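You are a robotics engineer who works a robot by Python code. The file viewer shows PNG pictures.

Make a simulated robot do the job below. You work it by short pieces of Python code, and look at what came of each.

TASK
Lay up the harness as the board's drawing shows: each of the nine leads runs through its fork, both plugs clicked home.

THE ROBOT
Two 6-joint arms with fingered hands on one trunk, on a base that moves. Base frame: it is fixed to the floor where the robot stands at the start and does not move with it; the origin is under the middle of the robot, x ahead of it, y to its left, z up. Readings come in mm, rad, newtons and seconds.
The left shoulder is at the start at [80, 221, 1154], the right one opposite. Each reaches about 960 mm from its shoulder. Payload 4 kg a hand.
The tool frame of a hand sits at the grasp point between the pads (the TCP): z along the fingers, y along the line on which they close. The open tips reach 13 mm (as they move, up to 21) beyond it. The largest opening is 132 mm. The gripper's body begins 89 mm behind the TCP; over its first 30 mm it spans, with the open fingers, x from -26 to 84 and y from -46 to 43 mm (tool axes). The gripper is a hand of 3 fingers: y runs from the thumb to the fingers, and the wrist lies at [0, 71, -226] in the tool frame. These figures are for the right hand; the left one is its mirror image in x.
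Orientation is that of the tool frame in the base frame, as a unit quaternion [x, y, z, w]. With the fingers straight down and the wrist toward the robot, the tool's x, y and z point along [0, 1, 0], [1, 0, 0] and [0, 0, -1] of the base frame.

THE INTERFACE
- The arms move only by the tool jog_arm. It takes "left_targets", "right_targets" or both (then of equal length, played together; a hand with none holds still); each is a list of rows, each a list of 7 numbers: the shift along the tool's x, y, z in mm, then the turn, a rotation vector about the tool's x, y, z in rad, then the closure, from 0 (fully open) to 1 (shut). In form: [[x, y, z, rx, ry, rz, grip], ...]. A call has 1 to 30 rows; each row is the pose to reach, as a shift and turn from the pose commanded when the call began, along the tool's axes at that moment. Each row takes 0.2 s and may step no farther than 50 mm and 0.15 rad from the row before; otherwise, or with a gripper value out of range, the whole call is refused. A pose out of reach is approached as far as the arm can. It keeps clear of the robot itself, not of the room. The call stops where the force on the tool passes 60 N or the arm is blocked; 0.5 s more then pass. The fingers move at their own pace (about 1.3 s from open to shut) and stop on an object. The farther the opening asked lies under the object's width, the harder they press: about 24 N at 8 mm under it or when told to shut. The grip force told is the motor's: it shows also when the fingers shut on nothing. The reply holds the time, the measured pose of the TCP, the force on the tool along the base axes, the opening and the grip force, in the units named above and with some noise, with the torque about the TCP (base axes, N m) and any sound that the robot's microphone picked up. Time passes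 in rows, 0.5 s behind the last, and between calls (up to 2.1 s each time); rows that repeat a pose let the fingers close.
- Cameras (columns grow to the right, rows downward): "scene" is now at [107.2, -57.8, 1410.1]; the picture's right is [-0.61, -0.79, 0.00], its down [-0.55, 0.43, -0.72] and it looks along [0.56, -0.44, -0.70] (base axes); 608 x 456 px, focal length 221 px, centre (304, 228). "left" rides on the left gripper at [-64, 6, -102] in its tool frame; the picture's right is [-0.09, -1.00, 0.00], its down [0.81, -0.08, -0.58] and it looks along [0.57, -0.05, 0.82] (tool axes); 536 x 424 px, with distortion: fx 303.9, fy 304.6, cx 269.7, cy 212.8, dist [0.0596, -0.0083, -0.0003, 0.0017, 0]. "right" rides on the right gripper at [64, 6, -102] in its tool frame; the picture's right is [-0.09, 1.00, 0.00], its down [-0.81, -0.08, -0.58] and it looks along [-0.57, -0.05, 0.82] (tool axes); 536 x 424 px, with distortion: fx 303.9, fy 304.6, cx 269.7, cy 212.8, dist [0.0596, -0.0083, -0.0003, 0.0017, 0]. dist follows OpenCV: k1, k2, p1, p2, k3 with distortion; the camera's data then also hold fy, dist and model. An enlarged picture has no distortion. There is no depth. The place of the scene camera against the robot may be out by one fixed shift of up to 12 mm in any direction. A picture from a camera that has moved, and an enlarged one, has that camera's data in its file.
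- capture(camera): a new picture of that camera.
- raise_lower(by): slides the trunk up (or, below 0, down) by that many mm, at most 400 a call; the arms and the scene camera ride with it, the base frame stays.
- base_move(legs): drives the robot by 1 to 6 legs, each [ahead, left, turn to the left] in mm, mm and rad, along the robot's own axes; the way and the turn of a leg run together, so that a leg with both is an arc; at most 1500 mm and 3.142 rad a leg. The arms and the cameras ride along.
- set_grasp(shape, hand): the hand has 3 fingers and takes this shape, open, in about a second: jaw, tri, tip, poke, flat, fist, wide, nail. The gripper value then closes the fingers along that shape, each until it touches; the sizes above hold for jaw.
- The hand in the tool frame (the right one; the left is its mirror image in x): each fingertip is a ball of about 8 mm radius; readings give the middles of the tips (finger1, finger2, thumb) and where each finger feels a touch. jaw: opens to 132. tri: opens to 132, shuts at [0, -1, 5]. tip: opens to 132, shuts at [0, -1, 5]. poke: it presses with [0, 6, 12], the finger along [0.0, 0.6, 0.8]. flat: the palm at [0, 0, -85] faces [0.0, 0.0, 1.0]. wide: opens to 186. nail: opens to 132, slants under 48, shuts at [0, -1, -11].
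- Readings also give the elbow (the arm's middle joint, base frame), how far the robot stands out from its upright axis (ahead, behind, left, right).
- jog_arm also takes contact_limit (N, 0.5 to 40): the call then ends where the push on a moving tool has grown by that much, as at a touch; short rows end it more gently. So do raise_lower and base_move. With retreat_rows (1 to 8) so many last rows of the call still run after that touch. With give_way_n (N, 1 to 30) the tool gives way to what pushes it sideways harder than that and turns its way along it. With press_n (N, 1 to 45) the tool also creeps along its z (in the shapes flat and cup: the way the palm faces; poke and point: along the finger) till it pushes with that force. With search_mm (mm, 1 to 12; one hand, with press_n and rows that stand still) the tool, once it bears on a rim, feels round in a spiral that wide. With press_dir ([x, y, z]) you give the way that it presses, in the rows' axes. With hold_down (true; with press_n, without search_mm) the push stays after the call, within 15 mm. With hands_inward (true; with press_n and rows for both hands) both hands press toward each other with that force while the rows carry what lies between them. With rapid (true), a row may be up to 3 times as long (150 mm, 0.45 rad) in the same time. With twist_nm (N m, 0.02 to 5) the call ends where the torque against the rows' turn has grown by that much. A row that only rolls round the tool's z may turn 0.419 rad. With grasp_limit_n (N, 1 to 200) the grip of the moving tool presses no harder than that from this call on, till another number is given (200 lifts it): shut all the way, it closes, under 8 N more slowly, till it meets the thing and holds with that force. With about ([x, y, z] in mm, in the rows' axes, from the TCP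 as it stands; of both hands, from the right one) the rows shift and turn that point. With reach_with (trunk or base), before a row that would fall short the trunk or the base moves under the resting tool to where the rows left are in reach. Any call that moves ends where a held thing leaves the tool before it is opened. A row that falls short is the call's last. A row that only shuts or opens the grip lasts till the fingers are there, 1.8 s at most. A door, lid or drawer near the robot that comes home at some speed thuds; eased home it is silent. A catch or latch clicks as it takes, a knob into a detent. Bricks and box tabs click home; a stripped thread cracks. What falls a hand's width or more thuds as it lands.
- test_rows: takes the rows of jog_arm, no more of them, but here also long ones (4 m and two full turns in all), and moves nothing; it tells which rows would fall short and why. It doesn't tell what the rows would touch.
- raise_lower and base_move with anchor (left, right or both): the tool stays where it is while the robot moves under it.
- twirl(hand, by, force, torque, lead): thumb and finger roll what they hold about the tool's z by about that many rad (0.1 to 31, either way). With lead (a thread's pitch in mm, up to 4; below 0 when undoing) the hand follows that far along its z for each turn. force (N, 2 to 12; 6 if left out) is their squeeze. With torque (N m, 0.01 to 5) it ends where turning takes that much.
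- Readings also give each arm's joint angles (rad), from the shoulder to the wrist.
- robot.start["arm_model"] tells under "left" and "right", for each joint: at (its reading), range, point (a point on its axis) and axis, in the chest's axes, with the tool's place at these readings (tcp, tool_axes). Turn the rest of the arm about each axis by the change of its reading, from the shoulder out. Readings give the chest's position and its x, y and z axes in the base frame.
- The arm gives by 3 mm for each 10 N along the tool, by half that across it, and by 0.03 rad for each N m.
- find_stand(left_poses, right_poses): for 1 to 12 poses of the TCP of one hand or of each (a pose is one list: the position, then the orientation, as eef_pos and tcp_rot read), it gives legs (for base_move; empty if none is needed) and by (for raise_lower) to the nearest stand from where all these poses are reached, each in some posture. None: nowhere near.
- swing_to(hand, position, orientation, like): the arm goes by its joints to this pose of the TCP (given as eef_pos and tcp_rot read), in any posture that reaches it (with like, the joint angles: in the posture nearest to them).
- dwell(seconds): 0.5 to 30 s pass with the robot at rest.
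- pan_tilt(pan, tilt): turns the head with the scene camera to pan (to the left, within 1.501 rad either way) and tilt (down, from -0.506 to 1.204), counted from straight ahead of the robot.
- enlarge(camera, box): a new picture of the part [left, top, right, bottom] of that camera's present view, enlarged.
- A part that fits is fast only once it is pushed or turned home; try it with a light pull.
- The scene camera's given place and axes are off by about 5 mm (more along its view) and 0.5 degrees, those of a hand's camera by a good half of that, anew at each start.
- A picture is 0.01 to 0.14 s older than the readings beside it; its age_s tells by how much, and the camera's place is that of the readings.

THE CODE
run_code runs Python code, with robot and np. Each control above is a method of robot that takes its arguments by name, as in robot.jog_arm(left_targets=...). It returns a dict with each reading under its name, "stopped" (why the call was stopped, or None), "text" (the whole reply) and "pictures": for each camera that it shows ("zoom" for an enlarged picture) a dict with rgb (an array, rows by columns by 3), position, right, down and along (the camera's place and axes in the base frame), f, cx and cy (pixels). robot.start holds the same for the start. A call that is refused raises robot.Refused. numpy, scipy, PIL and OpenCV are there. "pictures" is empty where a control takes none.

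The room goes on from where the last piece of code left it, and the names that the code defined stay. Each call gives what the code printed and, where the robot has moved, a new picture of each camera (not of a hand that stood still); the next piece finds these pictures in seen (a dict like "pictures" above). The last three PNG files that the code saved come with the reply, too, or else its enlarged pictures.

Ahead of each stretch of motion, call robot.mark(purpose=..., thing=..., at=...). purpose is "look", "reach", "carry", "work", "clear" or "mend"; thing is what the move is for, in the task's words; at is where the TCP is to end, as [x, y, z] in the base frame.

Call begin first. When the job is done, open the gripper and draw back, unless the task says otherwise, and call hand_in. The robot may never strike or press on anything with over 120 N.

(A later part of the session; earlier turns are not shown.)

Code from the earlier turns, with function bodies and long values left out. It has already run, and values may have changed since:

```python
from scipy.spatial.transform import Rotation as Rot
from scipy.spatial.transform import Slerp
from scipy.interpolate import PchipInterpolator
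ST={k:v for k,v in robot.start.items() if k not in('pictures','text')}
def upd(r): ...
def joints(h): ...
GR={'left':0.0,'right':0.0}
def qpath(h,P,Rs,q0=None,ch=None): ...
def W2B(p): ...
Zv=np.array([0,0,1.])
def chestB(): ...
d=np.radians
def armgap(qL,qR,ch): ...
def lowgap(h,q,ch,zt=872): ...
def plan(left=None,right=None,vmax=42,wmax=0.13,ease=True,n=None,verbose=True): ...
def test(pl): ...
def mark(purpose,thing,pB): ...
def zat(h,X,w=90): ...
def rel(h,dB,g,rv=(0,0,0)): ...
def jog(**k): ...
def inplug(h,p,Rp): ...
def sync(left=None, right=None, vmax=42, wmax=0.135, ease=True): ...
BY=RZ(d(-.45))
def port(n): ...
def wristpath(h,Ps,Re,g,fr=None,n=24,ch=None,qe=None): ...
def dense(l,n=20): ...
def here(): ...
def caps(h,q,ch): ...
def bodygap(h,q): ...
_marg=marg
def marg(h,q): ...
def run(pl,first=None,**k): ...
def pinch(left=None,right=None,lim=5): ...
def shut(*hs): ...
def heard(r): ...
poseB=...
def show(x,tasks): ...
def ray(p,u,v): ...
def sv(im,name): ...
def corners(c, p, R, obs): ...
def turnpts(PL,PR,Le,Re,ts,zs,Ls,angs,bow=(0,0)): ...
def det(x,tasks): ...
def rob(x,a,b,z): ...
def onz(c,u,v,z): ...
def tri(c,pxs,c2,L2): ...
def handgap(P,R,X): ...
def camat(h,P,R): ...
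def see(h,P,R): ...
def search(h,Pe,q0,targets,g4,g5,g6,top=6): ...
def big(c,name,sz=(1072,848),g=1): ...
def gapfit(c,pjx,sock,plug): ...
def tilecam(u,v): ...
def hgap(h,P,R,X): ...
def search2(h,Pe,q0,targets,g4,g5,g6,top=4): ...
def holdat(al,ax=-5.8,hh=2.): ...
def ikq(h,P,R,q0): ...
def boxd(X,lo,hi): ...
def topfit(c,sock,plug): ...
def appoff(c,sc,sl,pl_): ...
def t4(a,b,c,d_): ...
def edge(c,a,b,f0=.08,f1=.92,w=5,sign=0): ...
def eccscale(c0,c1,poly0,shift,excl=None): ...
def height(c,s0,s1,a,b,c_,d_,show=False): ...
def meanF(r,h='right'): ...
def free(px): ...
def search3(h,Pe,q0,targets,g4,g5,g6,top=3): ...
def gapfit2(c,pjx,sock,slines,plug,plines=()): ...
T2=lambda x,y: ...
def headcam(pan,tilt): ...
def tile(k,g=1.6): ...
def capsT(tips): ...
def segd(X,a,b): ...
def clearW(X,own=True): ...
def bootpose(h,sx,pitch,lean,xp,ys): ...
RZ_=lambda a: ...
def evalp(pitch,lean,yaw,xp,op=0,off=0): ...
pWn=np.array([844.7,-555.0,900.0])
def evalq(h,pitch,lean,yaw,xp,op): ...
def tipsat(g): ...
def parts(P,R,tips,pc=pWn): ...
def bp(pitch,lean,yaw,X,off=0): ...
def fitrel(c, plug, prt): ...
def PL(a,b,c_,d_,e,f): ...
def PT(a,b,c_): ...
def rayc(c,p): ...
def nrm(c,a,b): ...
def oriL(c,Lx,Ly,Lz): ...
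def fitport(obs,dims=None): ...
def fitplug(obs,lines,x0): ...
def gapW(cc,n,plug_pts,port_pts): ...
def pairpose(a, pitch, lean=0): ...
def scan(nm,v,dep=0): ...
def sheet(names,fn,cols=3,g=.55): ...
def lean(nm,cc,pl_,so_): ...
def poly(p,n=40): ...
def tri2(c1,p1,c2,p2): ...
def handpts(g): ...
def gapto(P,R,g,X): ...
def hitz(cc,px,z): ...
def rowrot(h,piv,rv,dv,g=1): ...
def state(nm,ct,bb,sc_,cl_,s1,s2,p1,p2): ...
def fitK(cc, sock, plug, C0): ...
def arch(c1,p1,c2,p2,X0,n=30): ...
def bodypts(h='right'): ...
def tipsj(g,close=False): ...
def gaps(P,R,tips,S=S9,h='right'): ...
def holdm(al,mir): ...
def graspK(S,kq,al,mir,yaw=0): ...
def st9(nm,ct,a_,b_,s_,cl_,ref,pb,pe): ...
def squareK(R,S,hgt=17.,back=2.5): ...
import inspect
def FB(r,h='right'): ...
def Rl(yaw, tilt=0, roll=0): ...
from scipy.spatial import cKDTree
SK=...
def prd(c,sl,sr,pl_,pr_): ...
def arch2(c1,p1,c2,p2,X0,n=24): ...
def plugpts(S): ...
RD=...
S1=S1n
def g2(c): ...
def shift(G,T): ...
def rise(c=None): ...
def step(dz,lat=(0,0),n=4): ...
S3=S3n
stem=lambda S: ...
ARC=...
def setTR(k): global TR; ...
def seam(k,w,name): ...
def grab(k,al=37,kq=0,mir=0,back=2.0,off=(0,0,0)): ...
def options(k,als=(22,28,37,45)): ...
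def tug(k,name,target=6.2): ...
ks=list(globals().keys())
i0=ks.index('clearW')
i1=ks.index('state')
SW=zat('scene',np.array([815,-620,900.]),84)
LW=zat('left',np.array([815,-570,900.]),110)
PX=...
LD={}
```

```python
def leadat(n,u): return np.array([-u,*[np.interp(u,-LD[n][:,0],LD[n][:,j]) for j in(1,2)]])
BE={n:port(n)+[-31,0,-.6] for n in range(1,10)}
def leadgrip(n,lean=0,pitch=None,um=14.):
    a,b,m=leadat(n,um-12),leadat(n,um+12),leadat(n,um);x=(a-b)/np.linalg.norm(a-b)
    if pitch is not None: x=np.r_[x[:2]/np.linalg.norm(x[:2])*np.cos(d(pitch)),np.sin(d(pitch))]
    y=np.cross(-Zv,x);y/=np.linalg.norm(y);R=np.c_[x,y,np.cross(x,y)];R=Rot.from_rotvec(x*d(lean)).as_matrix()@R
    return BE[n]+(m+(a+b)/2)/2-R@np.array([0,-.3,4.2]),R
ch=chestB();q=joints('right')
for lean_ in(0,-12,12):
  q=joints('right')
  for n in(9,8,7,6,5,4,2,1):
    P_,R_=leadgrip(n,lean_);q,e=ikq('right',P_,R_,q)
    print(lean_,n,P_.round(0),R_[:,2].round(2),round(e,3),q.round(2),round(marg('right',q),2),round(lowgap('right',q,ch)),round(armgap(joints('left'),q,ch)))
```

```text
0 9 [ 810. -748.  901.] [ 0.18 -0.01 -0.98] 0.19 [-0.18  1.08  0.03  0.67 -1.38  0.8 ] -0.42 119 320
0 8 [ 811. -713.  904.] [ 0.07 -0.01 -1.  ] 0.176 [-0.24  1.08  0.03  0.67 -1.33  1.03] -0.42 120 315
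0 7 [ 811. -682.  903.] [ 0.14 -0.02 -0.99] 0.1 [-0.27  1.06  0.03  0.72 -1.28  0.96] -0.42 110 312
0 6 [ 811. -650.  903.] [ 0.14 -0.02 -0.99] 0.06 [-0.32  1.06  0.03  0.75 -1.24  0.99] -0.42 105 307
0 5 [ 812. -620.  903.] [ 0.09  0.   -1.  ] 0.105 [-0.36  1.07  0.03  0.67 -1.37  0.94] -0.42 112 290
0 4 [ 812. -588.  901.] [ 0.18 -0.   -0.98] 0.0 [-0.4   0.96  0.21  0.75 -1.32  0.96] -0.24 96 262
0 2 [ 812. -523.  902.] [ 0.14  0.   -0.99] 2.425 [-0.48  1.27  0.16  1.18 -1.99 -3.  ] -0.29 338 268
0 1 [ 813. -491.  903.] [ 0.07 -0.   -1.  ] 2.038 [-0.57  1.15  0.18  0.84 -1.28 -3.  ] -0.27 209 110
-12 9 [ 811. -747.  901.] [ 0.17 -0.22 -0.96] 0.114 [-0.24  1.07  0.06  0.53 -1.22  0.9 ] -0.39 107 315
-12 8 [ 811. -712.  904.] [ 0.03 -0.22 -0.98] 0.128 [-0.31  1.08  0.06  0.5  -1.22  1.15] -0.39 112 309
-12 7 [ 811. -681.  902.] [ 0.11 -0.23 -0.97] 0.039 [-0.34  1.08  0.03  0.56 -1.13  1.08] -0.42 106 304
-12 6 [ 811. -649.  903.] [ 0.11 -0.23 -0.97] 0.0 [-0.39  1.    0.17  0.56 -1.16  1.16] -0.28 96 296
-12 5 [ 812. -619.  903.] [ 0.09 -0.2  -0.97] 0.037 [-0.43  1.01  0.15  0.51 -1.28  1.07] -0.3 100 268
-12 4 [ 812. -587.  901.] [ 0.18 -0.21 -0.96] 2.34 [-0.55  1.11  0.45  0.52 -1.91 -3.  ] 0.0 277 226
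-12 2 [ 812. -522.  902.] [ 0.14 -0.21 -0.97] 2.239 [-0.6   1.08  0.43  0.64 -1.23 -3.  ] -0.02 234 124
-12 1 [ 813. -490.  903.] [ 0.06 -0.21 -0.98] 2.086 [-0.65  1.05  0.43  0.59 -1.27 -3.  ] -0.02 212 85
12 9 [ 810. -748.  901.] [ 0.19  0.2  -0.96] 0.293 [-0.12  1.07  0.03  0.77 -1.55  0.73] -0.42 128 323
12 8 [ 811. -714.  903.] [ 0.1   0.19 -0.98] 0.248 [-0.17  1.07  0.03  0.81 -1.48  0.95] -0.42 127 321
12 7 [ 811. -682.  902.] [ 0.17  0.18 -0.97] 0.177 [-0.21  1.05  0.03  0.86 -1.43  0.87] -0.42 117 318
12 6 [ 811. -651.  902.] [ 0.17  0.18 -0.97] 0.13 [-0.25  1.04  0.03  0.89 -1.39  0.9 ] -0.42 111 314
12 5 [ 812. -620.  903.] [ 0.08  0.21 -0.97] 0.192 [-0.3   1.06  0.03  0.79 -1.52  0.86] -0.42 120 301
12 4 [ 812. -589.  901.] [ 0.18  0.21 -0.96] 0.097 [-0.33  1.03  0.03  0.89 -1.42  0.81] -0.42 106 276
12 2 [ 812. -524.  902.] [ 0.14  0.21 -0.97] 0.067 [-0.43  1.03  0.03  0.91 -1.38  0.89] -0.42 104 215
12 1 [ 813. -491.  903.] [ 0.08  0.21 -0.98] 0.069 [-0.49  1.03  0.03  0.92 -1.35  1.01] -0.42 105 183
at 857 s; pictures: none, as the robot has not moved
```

```python
print(here(),joints('left'))
FL=np.diag([-1.,-1,1])
for nm,F_,seed in(('cam on header side',FL,[0,.4,1.2,-.5,-1.2,2.2]),('cam on robot side',np.eye(3),[0,.4,1.2,-.5,-1.2,-.9])):
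  for lean_ in(-15,):
    q=np.array(seed)
    for n in(1,2,4,5,6,7,8,9):
        P_,R_=leadgrip(n,lean_);q,e=ikq('left',P_,R_@F_,q)
        print(nm,lean_,n,round(e,3),q.round(2),round(marg('left',q),2),round(lowgap('left',q,ch)))
```

```text
[ 252.625 -253.255   -0.701 1475.9  ] [ 0.679  0.089  1.784  0.478 -1.717 -2.808]
cam on header side -15 1 0.0 [ 0.12  0.09  1.57  0.84 -1.16  1.93] 0.85 96
cam on header side -15 2 0.0 [ 0.03  0.1   1.56  0.76 -1.02  1.98] 0.92 94
cam on header side -15 4 0.0 [-0.09  0.21  1.42  0.7  -0.9   2.02] 0.97 93
cam on header side -15 5 0.0 [-0.12  0.3   1.3   0.7  -0.89  2.13] 0.85 95
cam on header side -15 6 0.0 [-0.13  0.39  1.16  0.81 -0.95  1.88] 0.71 94
cam on header side -15 7 0.0 [-0.17  0.47  1.04  0.81 -0.88  1.89] 0.59 94
cam on header side -15 8 0.0 [-0.19  0.62  0.79  0.9  -0.87  1.83] 0.34 96
cam on header side -15 9 0.0 [-0.28  0.64  0.75  0.76 -0.62  1.96] 0.3 93
cam on robot side -15 1 0.0 [-0.12  0.32  1.37 -0.38 -1.94 -0.87] 0.06 96
cam on robot side -15 2 0.0 [-0.18  0.37  1.31 -0.4  -1.92 -0.74] 0.09 94
cam on robot side -15 4 0.0 [-0.27  0.51  1.07 -0.4  -1.84 -0.62] 0.17 93
cam on robot side -15 5 0.0 [-0.27  0.66  0.82 -0.31 -1.81 -0.57] 0.2 95
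cam on robot side -15 6 0.0 [-0.31  0.72  0.71 -0.39 -1.68 -0.68] 0.26 94
cam on robot side -15 7 0.006 [-0.34  0.98  0.21 -0.38 -1.47 -0.55] -0.24 95
cam on robot side -15 8 0.109 [-0.34  0.83  0.57 -0.32 -1.67 -0.68] 0.12 114
cam on robot side -15 9 0.167 [-0.4   0.83  0.57 -0.34 -1.68 -0.46] 0.12 117
at 857 s; pictures: none, as the robot has not moved
```

```python
SC=zat('scene',np.array([590,-400,905.]),66);big(SC,'sc.png',(1216,912),.8)
CL=zat('left',np.array([590,-400,915.]),170);big(CL,'cl.png',(1072,848),.8)
```

```text
at 857 s; pictures: sc.png, cl.png
```

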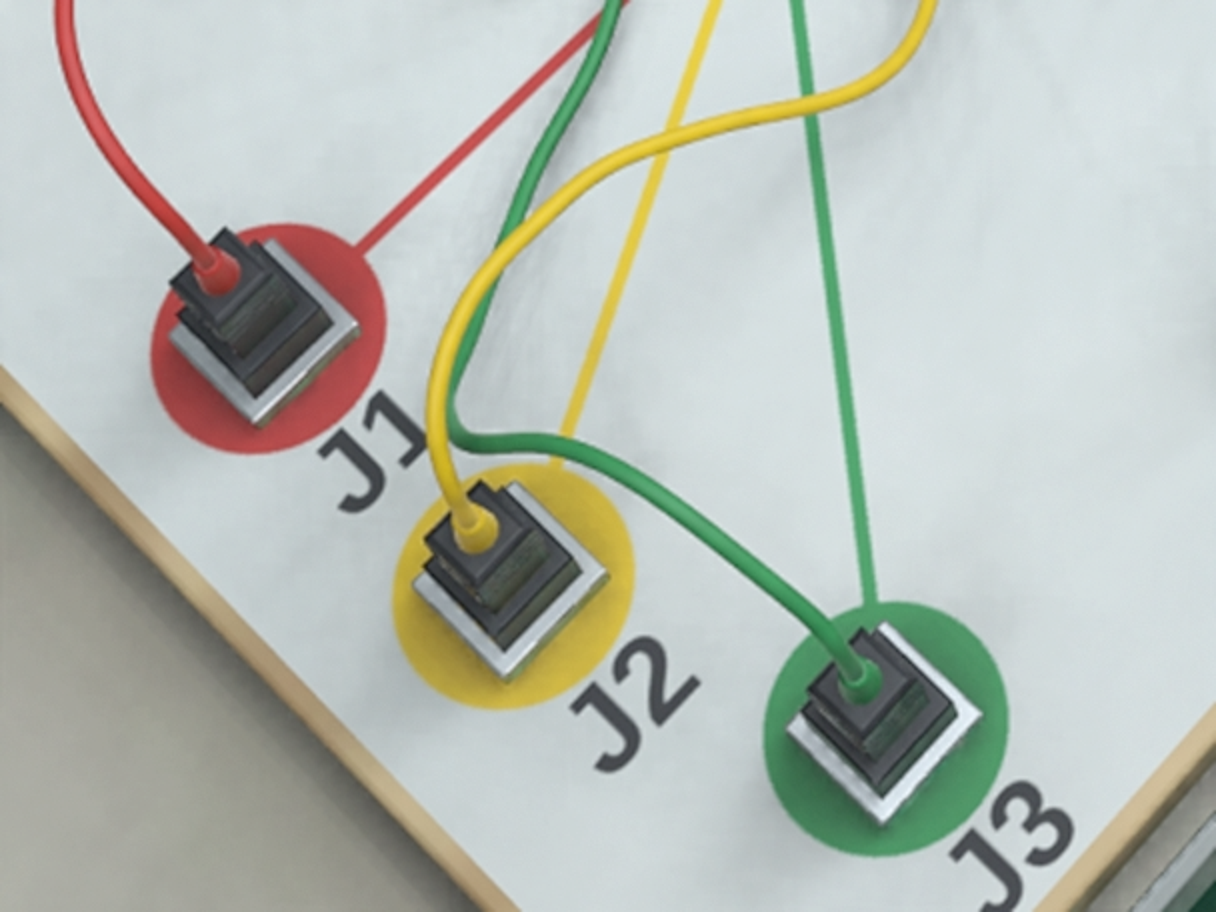

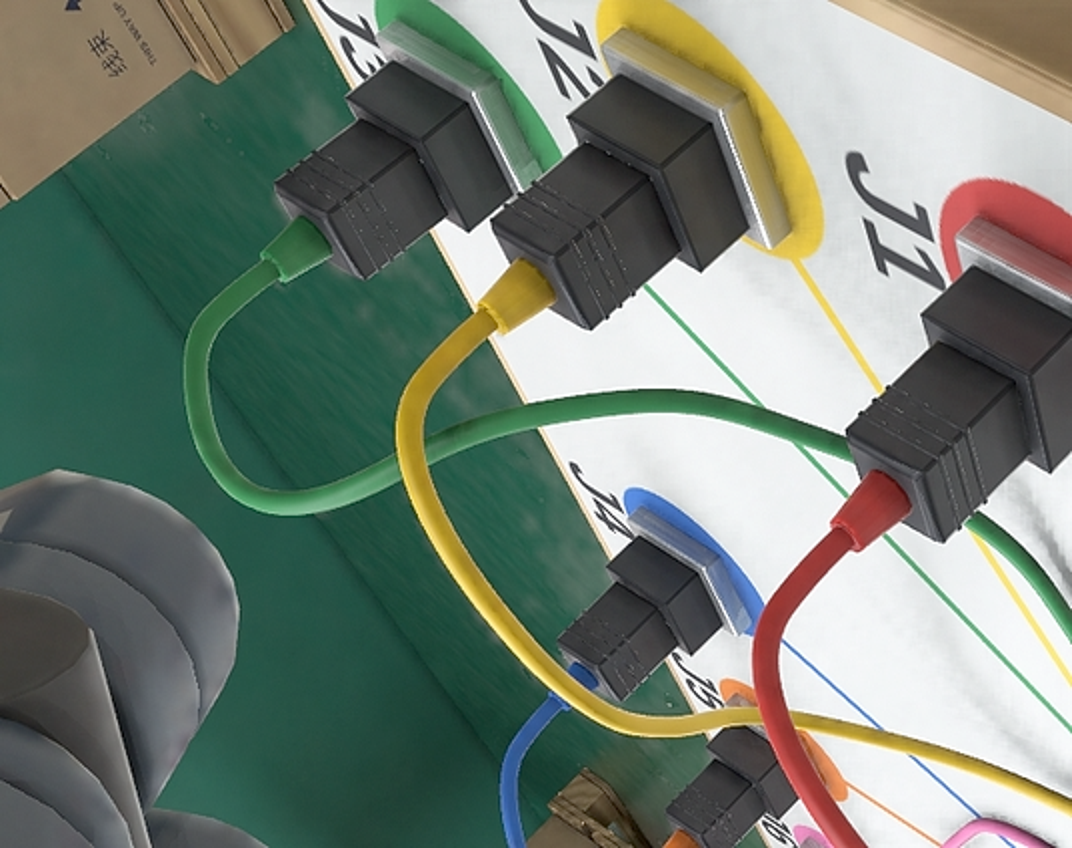

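```python
GN,e=arch(CL,[(270,268),(215,315),(195,380),(210,455),(255,498),(310,502),(400,467),(520,418),(650,400),(760,415),(850,445)],SC,[(857,677),(825,628),(740,558),(640,485),(560,447),(500,442),(462,436),(455,390),(485,300),(530,180),(590,60),(612,0)],np.array([520.2,-402.5,916]),30);print(np.c_[GN,e].round(0)[::2].tolist())
YE,e=arch(CL,[(490,317),(430,370),(408,440),(430,525),(490,615),(560,690),(640,725),(750,717),(860,735),(1060,800)],SC,[(473,522),(447,480),(437,400),(458,320),(520,235),(620,160),(740,120),(850,92),(910,50),(928,0)],np.array([595.,-373,916]),26);print(np.c_[YE,e].round(0)[::2].tolist())
SK[1]=S1;SK[3]=S3;SK[2]=np.array([595.3,-372.6,885])
ARC['green']=np.r_[dense(list(GN),3),stem(S3)];ARC['yellow']=np.r_[dense(list(YE),3),stem(SK[2])];ARC['red']=np.r_[dense(list(RD),3),stem(S1)]
options(2,(10,22,34,45,55))
```

```text
[[520.0, -403.0, 916.0, 0.0], [520.0, -402.0, 928.0, 0.0], [527.0, -403.0, 939.0, 0.0], [542.0, -401.0, 949.0, 0.0], [558.0, -398.0, 955.0, 0.0], [573.0, -396.0, 953.0, 0.0], [582.0, -394.0, 946.0, 0.0], [585.0, -395.0, 937.0, 0.0], [588.0, -396.0, 927.0, 0.0], [597.0, -392.0, 920.0, 0.0], [611.0, -384.0, 916.0, 0.0], [616.0, -386.0, 908.0, 0.0], [622.0, -389.0, 902.0, 0.0], [628.0, -394.0, 895.0, 0.0], [633.0, -401.0, 889.0, 0.0]]
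[[595.0, -373.0, 916.0, 0.0], [595.0, -373.0, 929.0, 0.0], [600.0, -376.0, 940.0, 0.0], [607.0, -383.0, 946.0, 0.0], [613.0, -392.0, 949.0, 0.0], [617.0, -405.0, 949.0, 0.0], [618.0, -422.0, 946.0, 0.0], [616.0, -443.0, 937.0, 0.0], [608.0, -468.0, 920.0, 0.0], [603.0, -495.0, 902.0, 0.0], [610.0, -509.0, 891.0, 0.0], [619.0, -516.0, 880.0, 8.0], [628.0, -522.0, 870.0, 20.0]]
-1 0 10 [(-1, 'green'), (3, 'green'), (7, 'yellow'), (5, 'yellow')] 0.48 82 [-1.27  0.24  1.33 -0.99 -1.52 -2.24]
-1 0 22 [(-1, 'green'), (2, 'green'), (8, 'yellow'), (6, 'yellow')] 0.54 93 [-1.19  0.18  1.49 -0.8  -1.47 -2.28]
-1 0 34 [(0, 'green'), (2, 'green'), (8, 'yellow'), (6, 'yellow')] 0.6 99 [-1.1   0.12  1.61 -0.6  -1.4  -2.31]
-1 0 45 [(0, 'green'), (1, 'green'), (8, 'green'), (7, 'yellow')] 0.65 100 [-1.    0.09  1.68 -0.39 -1.34 -2.35]
-1 0 55 [(0, 'green'), (2, 'green'), (8, 'green'), (8, 'yellow')] 0.6 97 [-0.9   0.06  1.72 -0.2  -1.29 -2.4 ]
-1 1 10 [(7, 'yellow'), (2, 'green'), (-6, 'green'), (-9, 'green')] 0.47 62 [-0.57  0.05  1.57  0.91 -1.2   2.54]
-1 1 22 [(-2, 'green'), (-7, 'green'), (-10, 'green'), (-6, 'green')] 0.36 83 [-0.67  0.04  1.67  0.66 -1.18  2.65]
-1 1 34 [(-7, 'green'), (-5, 'green'), (-8, 'green'), (-4, 'green')] 0.25 99 [-0.79  0.04  1.71  0.39 -1.19  2.75]
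-1 1 45 [(-2, 'green'), (-5, 'green'), (-7, 'green'), (-3, 'green')] 0.16 100 [-0.9   0.06  1.72  0.15 -1.22  2.84]
-1 1 55 [(-9, 'green'), (-8, 'green'), (-6, 'green'), (-1, 'green')] 0.1 97 [-0.99  0.08  1.69 -0.06 -1.25  2.9 ]
0 0 10 [(-9, 'green'), (-6, 'green'), (-10, 'green'), (-6, 'green')] 0.68 82 [-0.95 -0.26  1.88  0.48 -0.72  1.92]
0 0 22 [(-7, 'green'), (-7, 'green'), (-9, 'green'), (-4, 'green')] 0.62 93 [-0.92 -0.16  1.87  0.44 -1.    2.06]
0 0 34 [(-3, 'green'), (-8, 'green'), (-8, 'green'), (-3, 'green')] 0.66 99 [-0.89 -0.04  1.8   0.45 -1.24  2.16]
0 0 45 [(-5, 'green'), (-10, 'green'), (-7, 'green'), (-2, 'green')] 0.58 100 [-0.87  0.08  1.69  0.47 -1.42  2.24]
0 0 55 [(-8, 'green'), (-9, 'green'), (-6, 'green'), (-1, 'green')] 0.45 97 [-0.85  0.19  1.55  0.49 -1.56  2.29]
0 1 34 [(-9, 'yellow'), (-7, 'green'), (-4, 'yellow'), (0, 'yellow')] 0.02 99 [-0.84  0.31  1.36  0.63 -1.99  1.44]
0 1 45 [(-4, 'green'), (-7, 'green'), (0, 'yellow'), (0, 'yellow')] 0.13 100 [-0.85  0.19  1.55  0.58 -1.88  1.38]
0 1 55 [(-5, 'yellow'), (-8, 'green'), (0, 'yellow'), (0, 'yellow')] 0.25 97 [-0.87  0.08  1.69  0.53 -1.75  1.3 ]
2 0 55 [(9, 'yellow'), (2, 'green'), (-4, 'green'), (-1, 'green')] 0.03 97 [-1.01  0.12  1.64 -0.5  -1.98 -0.88]
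2 1 10 [(3, 'green'), (1, 'green'), (6, 'yellow'), (3, 'yellow')] 0.69 62 [-1.14 -0.21  1.84 -0.91 -1.19 -1.28]
2 1 22 [(5, 'yellow'), (2, 'green'), (4, 'yellow'), (3, 'yellow')] 0.63 83 [-1.09 -0.11  1.82 -0.74 -1.35 -1.52]
2 1 34 [(-2, 'yellow'), (-4, 'yellow'), (0, 'yellow'), (2, 'yellow')] 0.49 99 [-1.05  0.01  1.75 -0.64 -1.51 -1.7 ]
2 1 45 [(-8, 'yellow'), (-9, 'yellow'), (-5, 'yellow'), (1, 'yellow')] 0.36 100 [-1.01  0.12  1.64 -0.57 -1.65 -1.83]
2 1 55 [(-4, 'yellow'), (-6, 'yellow'), (-9, 'yellow'), (-1, 'yellow')] 0.25 97 [-0.99  0.23  1.5  -0.53 -1.76 -1.91]
at 857 s; pictures: none, as the robot has not moved
```

```python
def grabL(k,al,back=1.5):
    P_,R_=grab(k,al,back=back);e=P_-SK[k];Mv=np.diag([1.,-1,1]);Mt=np.diag([-1.,1,1]);return SK[k]+Mv@e,Mv@R_@Mt
setTR(2)
for al in(10,16,22,28):
    P_,R_=grabL(2,al);q,e=ikq('left',P_,R_,np.array([0,-.3,2.0,.7,-1.,1.9]))
    g=[min((round(float(x)),n) for n,x in gaps(P_+[0,0,dz],R_,tipsj(.79),SK[2],'left').items() if n!='sock') for dz in(0,15,30,45)]
    qh,eh=ikq('left',P_+[0,0,80],R_,q)
    print(al,g,round(e,3),q.round(2),round(marg('left',q),2),round(marg('left',qh),2),round(lowgap('left',q,ch)))
```

```text
10 [(3, 'green'), (1, 'green'), (6, 'green'), (2, 'yellow')] 0.751 [-0.95 -0.41  2.02 -0.9  -1.15  3.  ] 0.0 0.0 99
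16 [(5, 'green'), (1, 'green'), (5, 'yellow'), (2, 'yellow')] 0.649 [-0.84 -0.43  2.07 -0.75 -1.1   3.  ] 0.0 0.0 102
22 [(5, 'yellow'), (2, 'green'), (3, 'yellow'), (3, 'yellow')] 0.531 [-0.73 -0.44  2.11 -0.58 -1.06  3.  ] 0.0 0.0 103
28 [(2, 'yellow'), (-1, 'yellow'), (1, 'yellow'), (2, 'yellow')] 0.403 [-0.62 -0.44  2.13 -0.41 -1.05  3.  ] 0.0 0.0 103
at 857 s; pictures: none, as the robot has not moved
```

```python
for al in(10,16,22,28):
    P_,R_=grabL(2,al);q,e=ikq('left',P_,R_,np.array([-.2,-.3,2.0,.3,-1.,-2.6]))
    qh,eh=ikq('left',P_+[0,10,80],R_,q)
    print(al,R_[:,2].round(2),round(e,3),q.round(2),round(marg('left',q),2),round(marg('left',qh),2),round(_marg('left',q),2),round(bodygap('left',q)),round(lowgap('left',q,ch)))
print(poseB('left'))
```

```text
10 [ 0.51  0.1  -0.85] 0.0 [-0.92 -0.46  2.03 -0.91 -1.1  -2.54] 0.46 0.28 0.46 105 82
16 [ 0.42  0.1  -0.9 ] 0.0 [-0.82 -0.47  2.07 -0.75 -1.06 -2.65] 0.36 0.19 0.36 99 88
22 [ 0.32  0.1  -0.94] 0.0 [-0.72 -0.46  2.11 -0.58 -1.03 -2.77] 0.23 0.1 0.23 92 93
28 [ 0.22  0.1  -0.97] 0.0 [-0.62 -0.45  2.13 -0.41 -1.04 -2.89] 0.11 0.0 0.11 85 97
(array([ 800.523, -263.498,  974.7  ]), array([[ 0.172, -0.821, -0.544],
       [-0.866,  0.137, -0.481],
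       [ 0.47 ,  0.554, -0.687]]))
at 857 s; pictures: none, as the robot has not moved
```

```python
P2,R2=grabL(2,17);q2,e=ikq('left',P2,R2,np.array([-.8,-.47,2.07,-.75,-1.06,-2.65]))
Ppre=P2+[-16,0,62];qp,e=ikq('left',Ppre,R2,q2);print(qp.round(2),e)
WL=wristpath('left',[[745,-262,1000],[665,-285,1012],[595,-345,1000],Ppre],R2,[.25,.55,.75,.79],qe=qp)
P0,R0=poseB('right');qr=joints('right')
WR=wristpath('right',[P0+[-11,-1,13],P0+[-26,-10,40],P0+[-36,-24,75],P0+[-40,-34,100]],None,[.78,.76,.5,.2],qe=qr[3:]+[0,.05,0])
pl=sync(left=WL,right=WR,vmax=36)
allp=np.concatenate(list(ARC.values())+[plugpts(SK[j]) for j in SK]);tA=cKDTree(allp)
def armclear(h,P_,R_,q0):
    q,e=ikq(h,P_,R_,q0);return q,min(tA.query(dense([a,b],10))[0].min()-r_ for a,b,r_ in caps(h,q,ch)[:5])
q=joints('left');TR={'all':tA}
for p_,R_,g_ in zip(*pl['left']):
    q,c_=armclear('left',p_,R_,q);print(p_.round(0),round(c_),round(float(gaps(p_,R_,tipsj(g_),SK[2],'left')['all'])),end=' | ')
print();print([round(float(gaps(p_,R_,tipsj(g_),SK[7])['all'])) for p_,R_,g_ in zip(*pl['right'])])
print(armclear('left',P2,R2,q)[1]);test(pl)
```

```text
[-0.88 -0.46  2.26 -0.71 -1.24 -2.73] 4.218748706194993e-07
left rows 15 ikerr 0.000 marg 0.07 dq 0.16 low 144 qend [-0.88 -0.46  2.26 -0.71 -1.24 -2.73]
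right rows 15 ikerr 0.000 marg 0.24 dq 0.05 low 104 qend [ 0.42  0.07  1.88  0.81 -1.73  1.07]
armgap 204 at 14
dist [632. 622. 599. 572. 542. 514. 495. 489.]
[ 794. -263.  979.] 202 121 | [ 779. -262.  988.] 193 116 | [ 757. -262.  996.] 184 112 | [ 729. -264. 1004.] 174 112 | [ 698. -272. 1009.] 164 107 | [ 673. -282. 1012.] 157 90 | [ 652. -292. 1012.] 152 80 | [ 634. -305. 1010.] 149 72 | [ 618. -320. 1007.] 139 69 | [ 604. -334. 1004.] 129 54 | [ 593. -348.  999.] 117 42 | [ 585. -360.  991.] 105 31 | [ 578. -371.  980.] 90 21 | [ 575. -378.  970.] 78 11 | [ 575. -381.  965.] 72 7 | 
[1, 1, 4, 11, 14, 14, 17, 20, 24, 27, 30, 33, 35, 38, 38]
8.287708560335687
every row is in reach
at 857 s; pictures: scene
```

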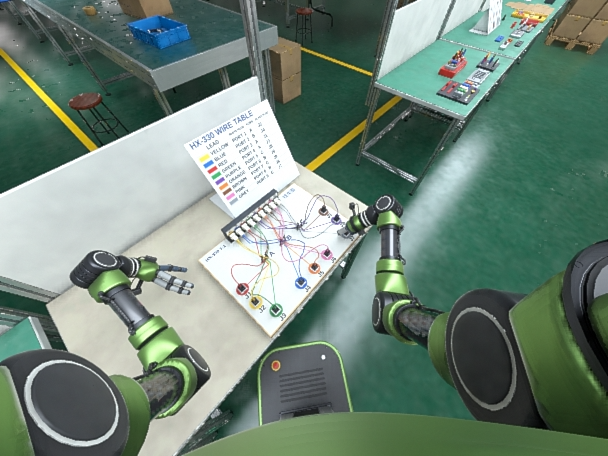

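```python
mark('reach',"yellow lead's black plug in J2",P2)
r=upd(robot.set_grasp(shape='jaw',hand='left'));GR['left']=0
r=run(pl);print(poseB('left')[0],poseB('right')[0],joints('left'))
Z2=zat('left',SK[2]+[0,0,13],150);big(Z2,'z2.png',(1072,848),.7)
Z7=zat('right',SK[7]+[0,0,10],80);big(Z7,'r7.png',(1072,848),.7)
```

```text
['stops so far: 2']
[ 573.275 -380.584  966.5  ] [ 475.281 -857.651 1001.5  ] [-0.89  -0.471  2.272 -0.705 -1.243 -2.733]
at 862 s; pictures: scene, right, left, z2.png, r7.png
```

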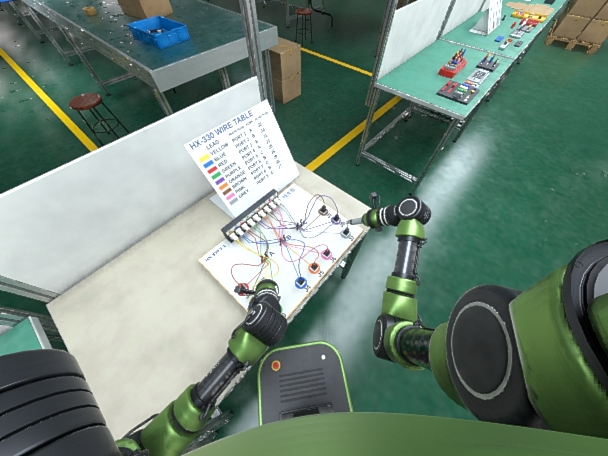

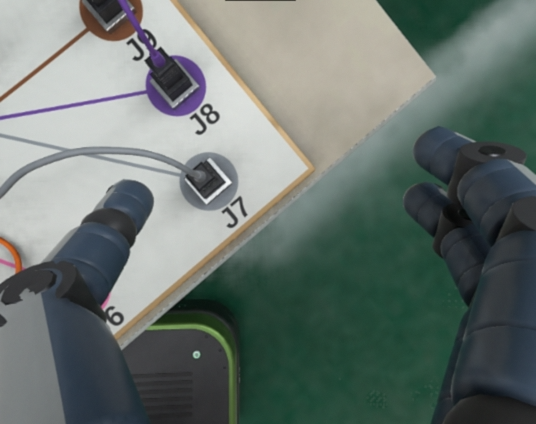

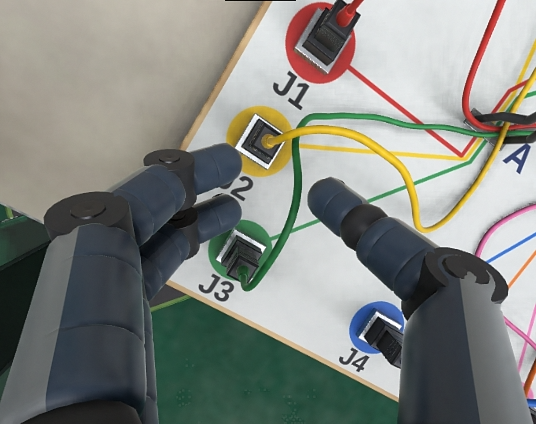

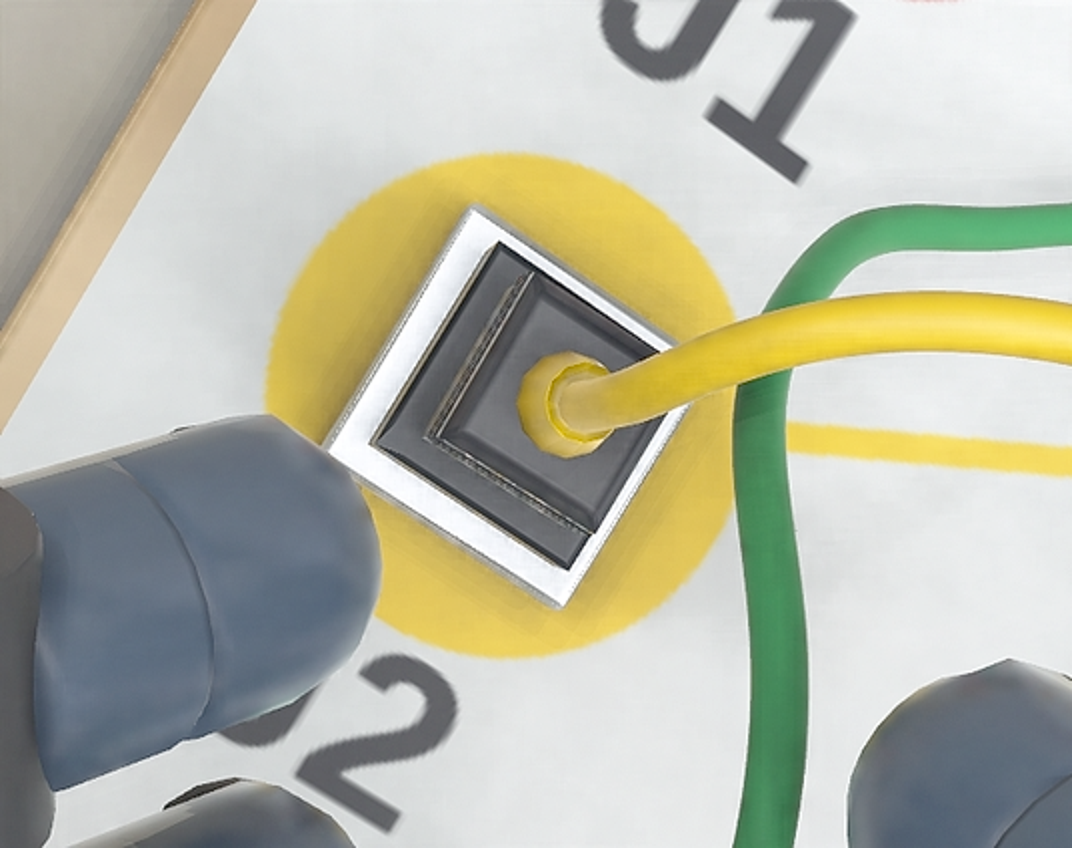

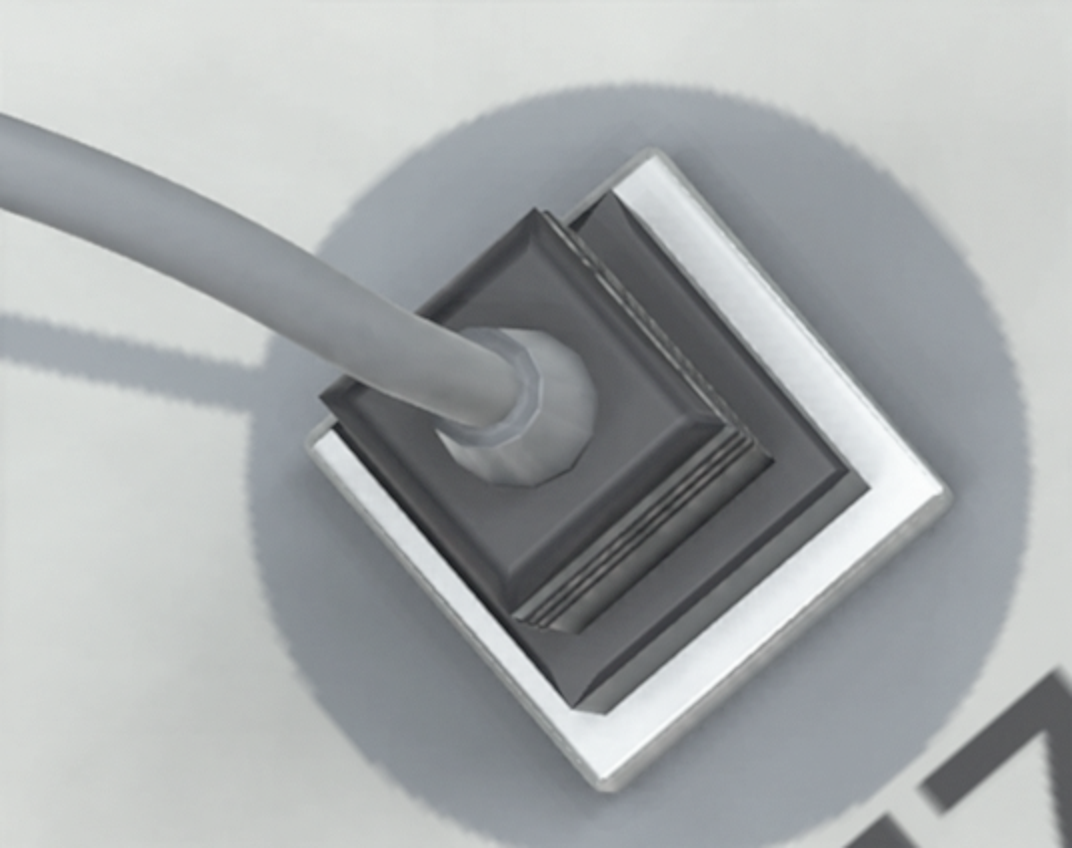

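```python
a,b=hitz(Z2,(498,242),885),hitz(Z2,(568,569),885);print((a+b)/2,SK[2],np.linalg.norm(a-b));S2n=(a+b)/2
dS=S2n-SK[2];SK[2]=S2n
ARC2={k:(v+dS if k in('green','yellow') else v) for k,v in ARC.items()};TR={n:cKDTree(v) for n,v in ARC2.items()};TR['plug']=cKDTree(plugpts(SK[2]))
P2,R2=grabL(2,17)
for off in[(-16,0,62),(-8,-2,45),(-3,-3,32),(0,-3,22),(0,-1.5,14),(0,0,7),(0,0,0)]:
    print(off,{n:round(float(x),1) for n,x in gaps(P2+off,R2,tipsj(.78),SK[2],'left').items() if x<9})
tl=[(-12,18.4,4),(12,-1,2.4),(0,-5,2)];print({n:round(float(x),1) for n,x in gaps(P2,R2,tl,SK[2],'left').items() if x<9},[(P2+R2@np.array(t)-SK[2]).round(1) for t in tl])
```

```text
[ 596.949 -373.198  885.   ] [ 595.3 -372.6  885. ] 29.4940833131764
(-16, 0, 62) {'green': 7.1}
(-8, -2, 45) {'green': 5.7}
(-3, -3, 32) {'green': 6.3, 'yellow': 6.3}
(0, -3, 22) {'green': 4.4, 'yellow': 4.4, 'plug': 6.3}
(0, -1.5, 14) {'green': 3.5, 'yellow': 4.2, 'plug': 2.0}
(0, 0, 7) {'green': 5.9, 'yellow': 5.3, 'plug': 0.4}
(0, 0, 0) {'green': 5.5, 'yellow': 7.2, 'plug': 0.4, 'sock': 4.9}
{'green': -4.4, 'yellow': 4.7, 'plug': -4.4, 'sock': 2.4} [array([-1.8, 13.5, 16.8]), array([-12.4, -14.9,  10.6]), array([ -1.2, -12.9,  16.2])]
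at 862 s; pictures: none, as the robot has not moved
```

```python
def tugh(h,name,ax,target=5.8,k=2.0):
    ax=np.array(ax,float);T_=h+'_targets'
    r=jog(**{T_:[[0,0,0,0,0,0,1]]*2});f=FB(r,h);print('pinched',f)
    mark('work',name+', light pull',poseB(h)[0]+ax)
    fa=-f@ax;lat=f+fa*ax;v=np.clip(.4*lat,-1.2,1.2);z=(target-fa)/k;print(v.round(1),round(z,1))
    r=jog(**{T_:[rel(h,v+ax*z*x,1) for x in (.5,1,1,1,1,1)]})
    f=FB(r,h);print('pull',f,W2B(ST[h+'_contact_force']).round(1),poseB(h)[0].round(1),heard(r));return f
pl=plan(left=[(P2+[-8,-2,45],R2,.78),(P2+[-2,-3,29],R2,.78),(P2+[0,-1.5,14],R2,.78)],vmax=18)
r=run(pl);r=pinch(left=(P2,R2))
if not r['stopped']:
    r=shut('left');inplug('left',SK[2],np.eye(3));big(zat('left',SK[2]+[0,0,10],170),'z0.png',(1072,848),.7)
    tugh('left',"yellow lead's black plug in J2",[0,0,1])
big(zat('left',SK[2]+[0,0,10],170),'z2.png',(1072,848),.7)
```

```text
left rows 5 ikerr 0.000 marg 0.26 dq 0.05 low 103 qend [-0.79 -0.46  2.12 -0.7  -1.08 -2.71]
armgap 207
['stops so far: 2']
['stops so far: 2']
t 864.4 left [ 591.5 -381.5  903.3] F [-0.5 -0.1  0.7] w 28.4 gf 0.2 tips [[-12.2, 22.5, 6.3], [11.2, 23.9, 4.9], [-0.1, -23.7, 3.7]] []
['stops so far: 2']
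t 866.4 left [ 591.6 -381.8  903.1] F [-2.   0.1  0.8] w 4.9 gf 15.8 tips [[-12.3, 20.0, 4.4], [12.3, 1.3, 2.0], [-0.1, -4.0, 2.3]] [('left_touch', [[-8.6, 14.5, 4.7], None, [-0.3, 0.3, 1.9]])]
left tips [[-3.1, 15.1, 17.0], [-14.9, -13.0, 11.2], [-2.5, -11.9, 16.5]] touch [[-3.4, 8.6, 15.8], None, [-4.5, -8.0, 16.5]]
['stops so far: 2']
pinched [-1.4  0.2  0.6]
[-0.6  0.1  0. ] 3.2
['stops so far: 2']
pull [-0.1 -1.2 -6.2] [ 0.2 -0.4 -6. ] [ 591.7 -381.3  904.5] []
at 868 s; pictures: scene, left, z0.png, z2.png
```

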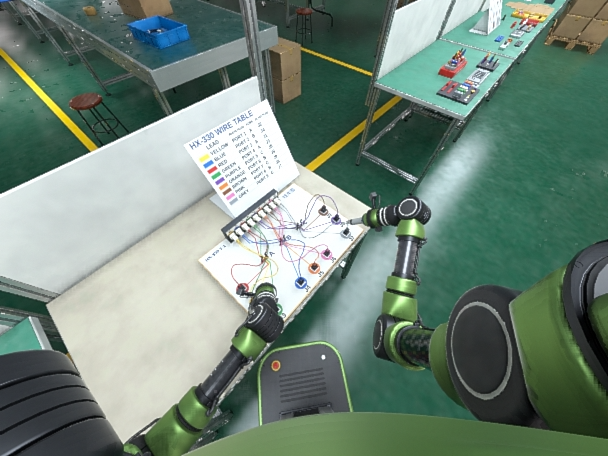

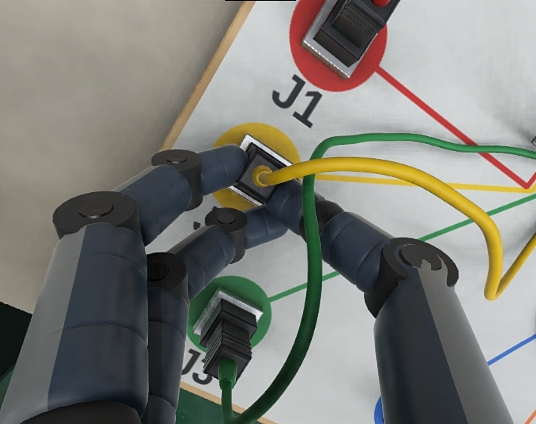

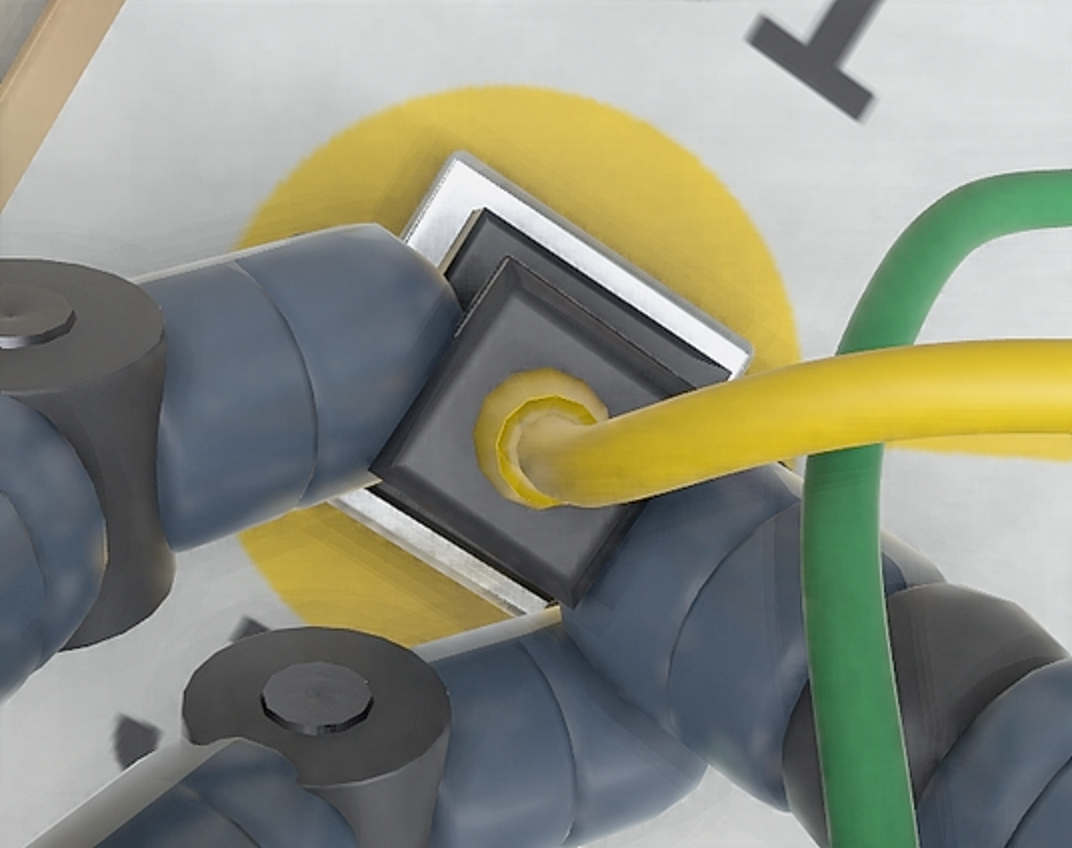

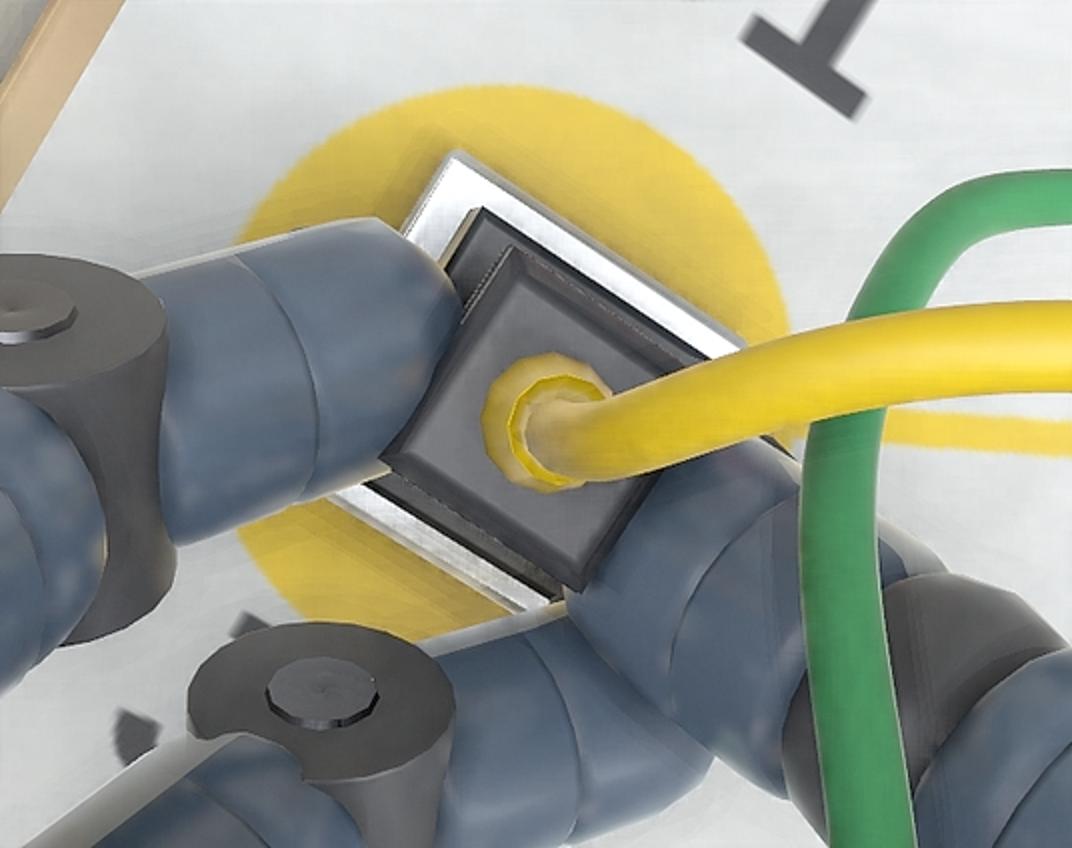

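```python
mark('work',"yellow lead's black plug in J2",poseB('left')[0]+[0,0,-3])
r=jog(left_targets=[rel('left',np.array([0,-.3,-10.])*x,1) for x in(.3,.6,.85,1,1,1)])
f=W2B(ST['left_contact_force']);print(f.round(1));z=f[2]/2.0
r=jog(left_targets=[rel('left',[0,0,z*.55],1),rel('left',[0,.2,z],1),rel('left',[-.2,.5,z+.3],.78)])
print(poseB('left')[0],W2B(ST['left_contact_force']).round(1))
big(zat('left',SK[2]+[0,0,10],170),'z2.png',(1072,848),.7)
def gripL(n,lean=-13):
    P_,R_=leadgrip(n,lean);return P_,R_@FL
P0,R0=poseB('left');Pw,Rw=gripL(1);Hh_=Pw+[-6,4,42]
qe,e=ikq('left',Hh_,Rw,np.array([.12,.09,1.57,.84,-1.16,1.93]));print(qe.round(2),e,joints('left'))
```

```text
['stops so far: 2']
[ 0.6 -0.7 10.3]
['stops so far: 2']
[ 590.149 -381.331  900.5  ] [-0.7  0.3  0.1]
[ 0.11  0.09  1.71  0.76 -1.26  2.06] 2.450444179173021e-07 [-0.812 -0.471  2.08  -0.731 -1.051 -2.663]
at 872 s; pictures: scene, left, z2.png
```

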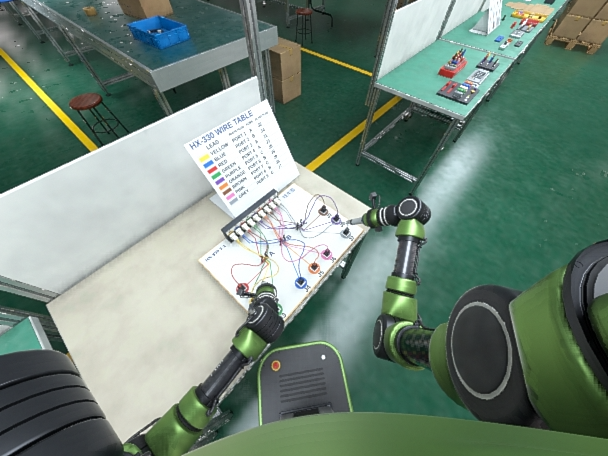

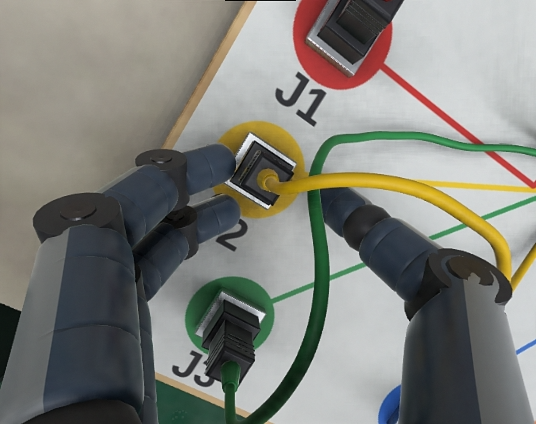

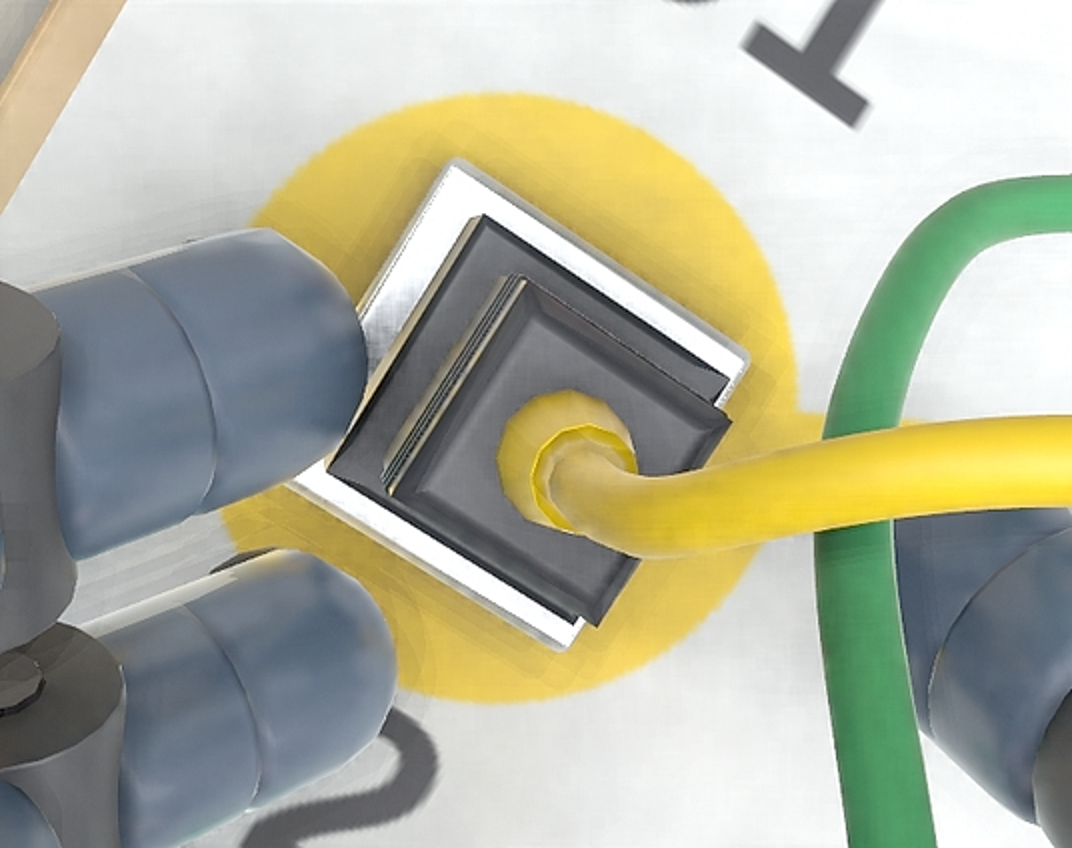

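```python
tp=np.mean([hitz(zat('left',SK[2]+[0,0,10],170),p,906) for p in[(527,280),(730,419),(598,626),(392,493)]],0)
Zt=zat('left',SK[2]+[0,0,10],170);print('lean mm',(tp-(hitz(Zt,(328,469),885)+hitz(Zt,(728,378),885))/2).round(2))
zs=Rw[:,2];ax=np.cross(R0[:,2],zs);Rs_=Rot.from_rotvec(ax/np.linalg.norm(ax)*np.arcsin(np.linalg.norm(ax))).as_matrix()@R0
Rs_=Rs_@RZ_(0);rel_=Rs_.T@Rw;th=np.arctan2(rel_[1,0],rel_[0,0]);print('roll',th)
sl=Slerp([0,1],Rot.from_matrix([R0,Rs_]))
PA=np.array([640.,-400,1005])
plA=plan(left=[(P0+[0,-2,15],R0,.78),(P0+[-1,-3,31],R0,.78),(P0+[-8,-2,50],R0,.78),(P0+[-5,-3,78],sl(.25).as_matrix(),.8),(P0+[18,-9,98],sl(.65).as_matrix(),.84),(PA,Rs_,.88)],vmax=24)
TR={'all':tA};print([round(float(gaps(p_,R_,tipsj(g_),SK[2],'left')['all'])) for p_,R_,g_ in zip(*plA['left'])])
qA,_=qpath('left',*plA['left'][:2],ch=ch);qA=qA[-1]
for tot in(th,th+2*np.pi,th-2*np.pi):
    N=int(np.ceil(abs(tot)/.4))+1;w=np.ones(N);w[0]=w[-1]=.5;s_=np.cumsum(w)/w.sum()
    Pp=PchipInterpolator([0,.45,.8,1],[PA,[730,-440,1012],[795,-478,985],Hh_])(s_);q=qA.copy();Q=[];E=[]
    for p_,x in zip(Pp,s_): q,e=ikq('left',p_,Rs_@RZ_(tot*x),q);Q.append(q);E.append(e)
    print(round(tot,2),N,round(max(E),3),[round(marg('left',q),2) for q in Q],Q[-1].round(2),np.abs(np.diff(Q,axis=0)).max(0).round(2),round(min(lowgap('left',q,ch) for q in Q)))
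```

```text
lean mm [-0.6   0.24 21.  ]
roll 0.49468834714350485
left rows 8 ikerr 0.459 marg 0.00 dq 0.31 low 98 qend [-0.12 -0.41  2.38  0.31 -1.09 -3.  ]
armgap 211
[-1, 6, 8, 18, 26, 34, 36, 37]
0.49 3 1.222 [np.float64(0.0), np.float64(0.0), np.float64(0.0)] [ 0.11  0.23  1.64  0.74 -1.31 -3.  ] [0.09 0.36 0.41 0.2  0.1  0.  ] 153
6.78 18 2.944 [np.float64(0.0), np.float64(0.0), np.float64(0.0), np.float64(0.0), np.float64(0.0), np.float64(0.0), np.float64(0.0), np.float64(0.0), np.float64(0.0), np.float64(0.0), np.float64(0.02), np.float64(0.29), np.float64(0.57), np.float64(0.54), np.float64(0.05), np.float64(0.0), np.float64(0.0), np.float64(0.0)] [ 0.11  0.23  1.64  0.74 -1.31 -3.  ] [0.42 0.37 0.75 0.82 0.28 2.24] 152
-5.79 16 0.813 [np.float64(0.0), np.float64(0.21), np.float64(0.26), np.float64(0.33), np.float64(0.16), np.float64(0.0), np.float64(0.0), np.float64(0.0), np.float64(0.0), np.float64(0.0), np.float64(0.0), np.float64(0.0), np.float64(0.08), np.float64(0.34), np.float64(0.61), np.float64(0.75)] [ 0.11  0.09  1.71  0.76 -1.26  2.06] [0.1  0.11 0.11 0.39 0.27 0.54] 139
at 872 s; pictures: 2041_zoom.png, 2043_zoom.png, 2045_zoom.png
```

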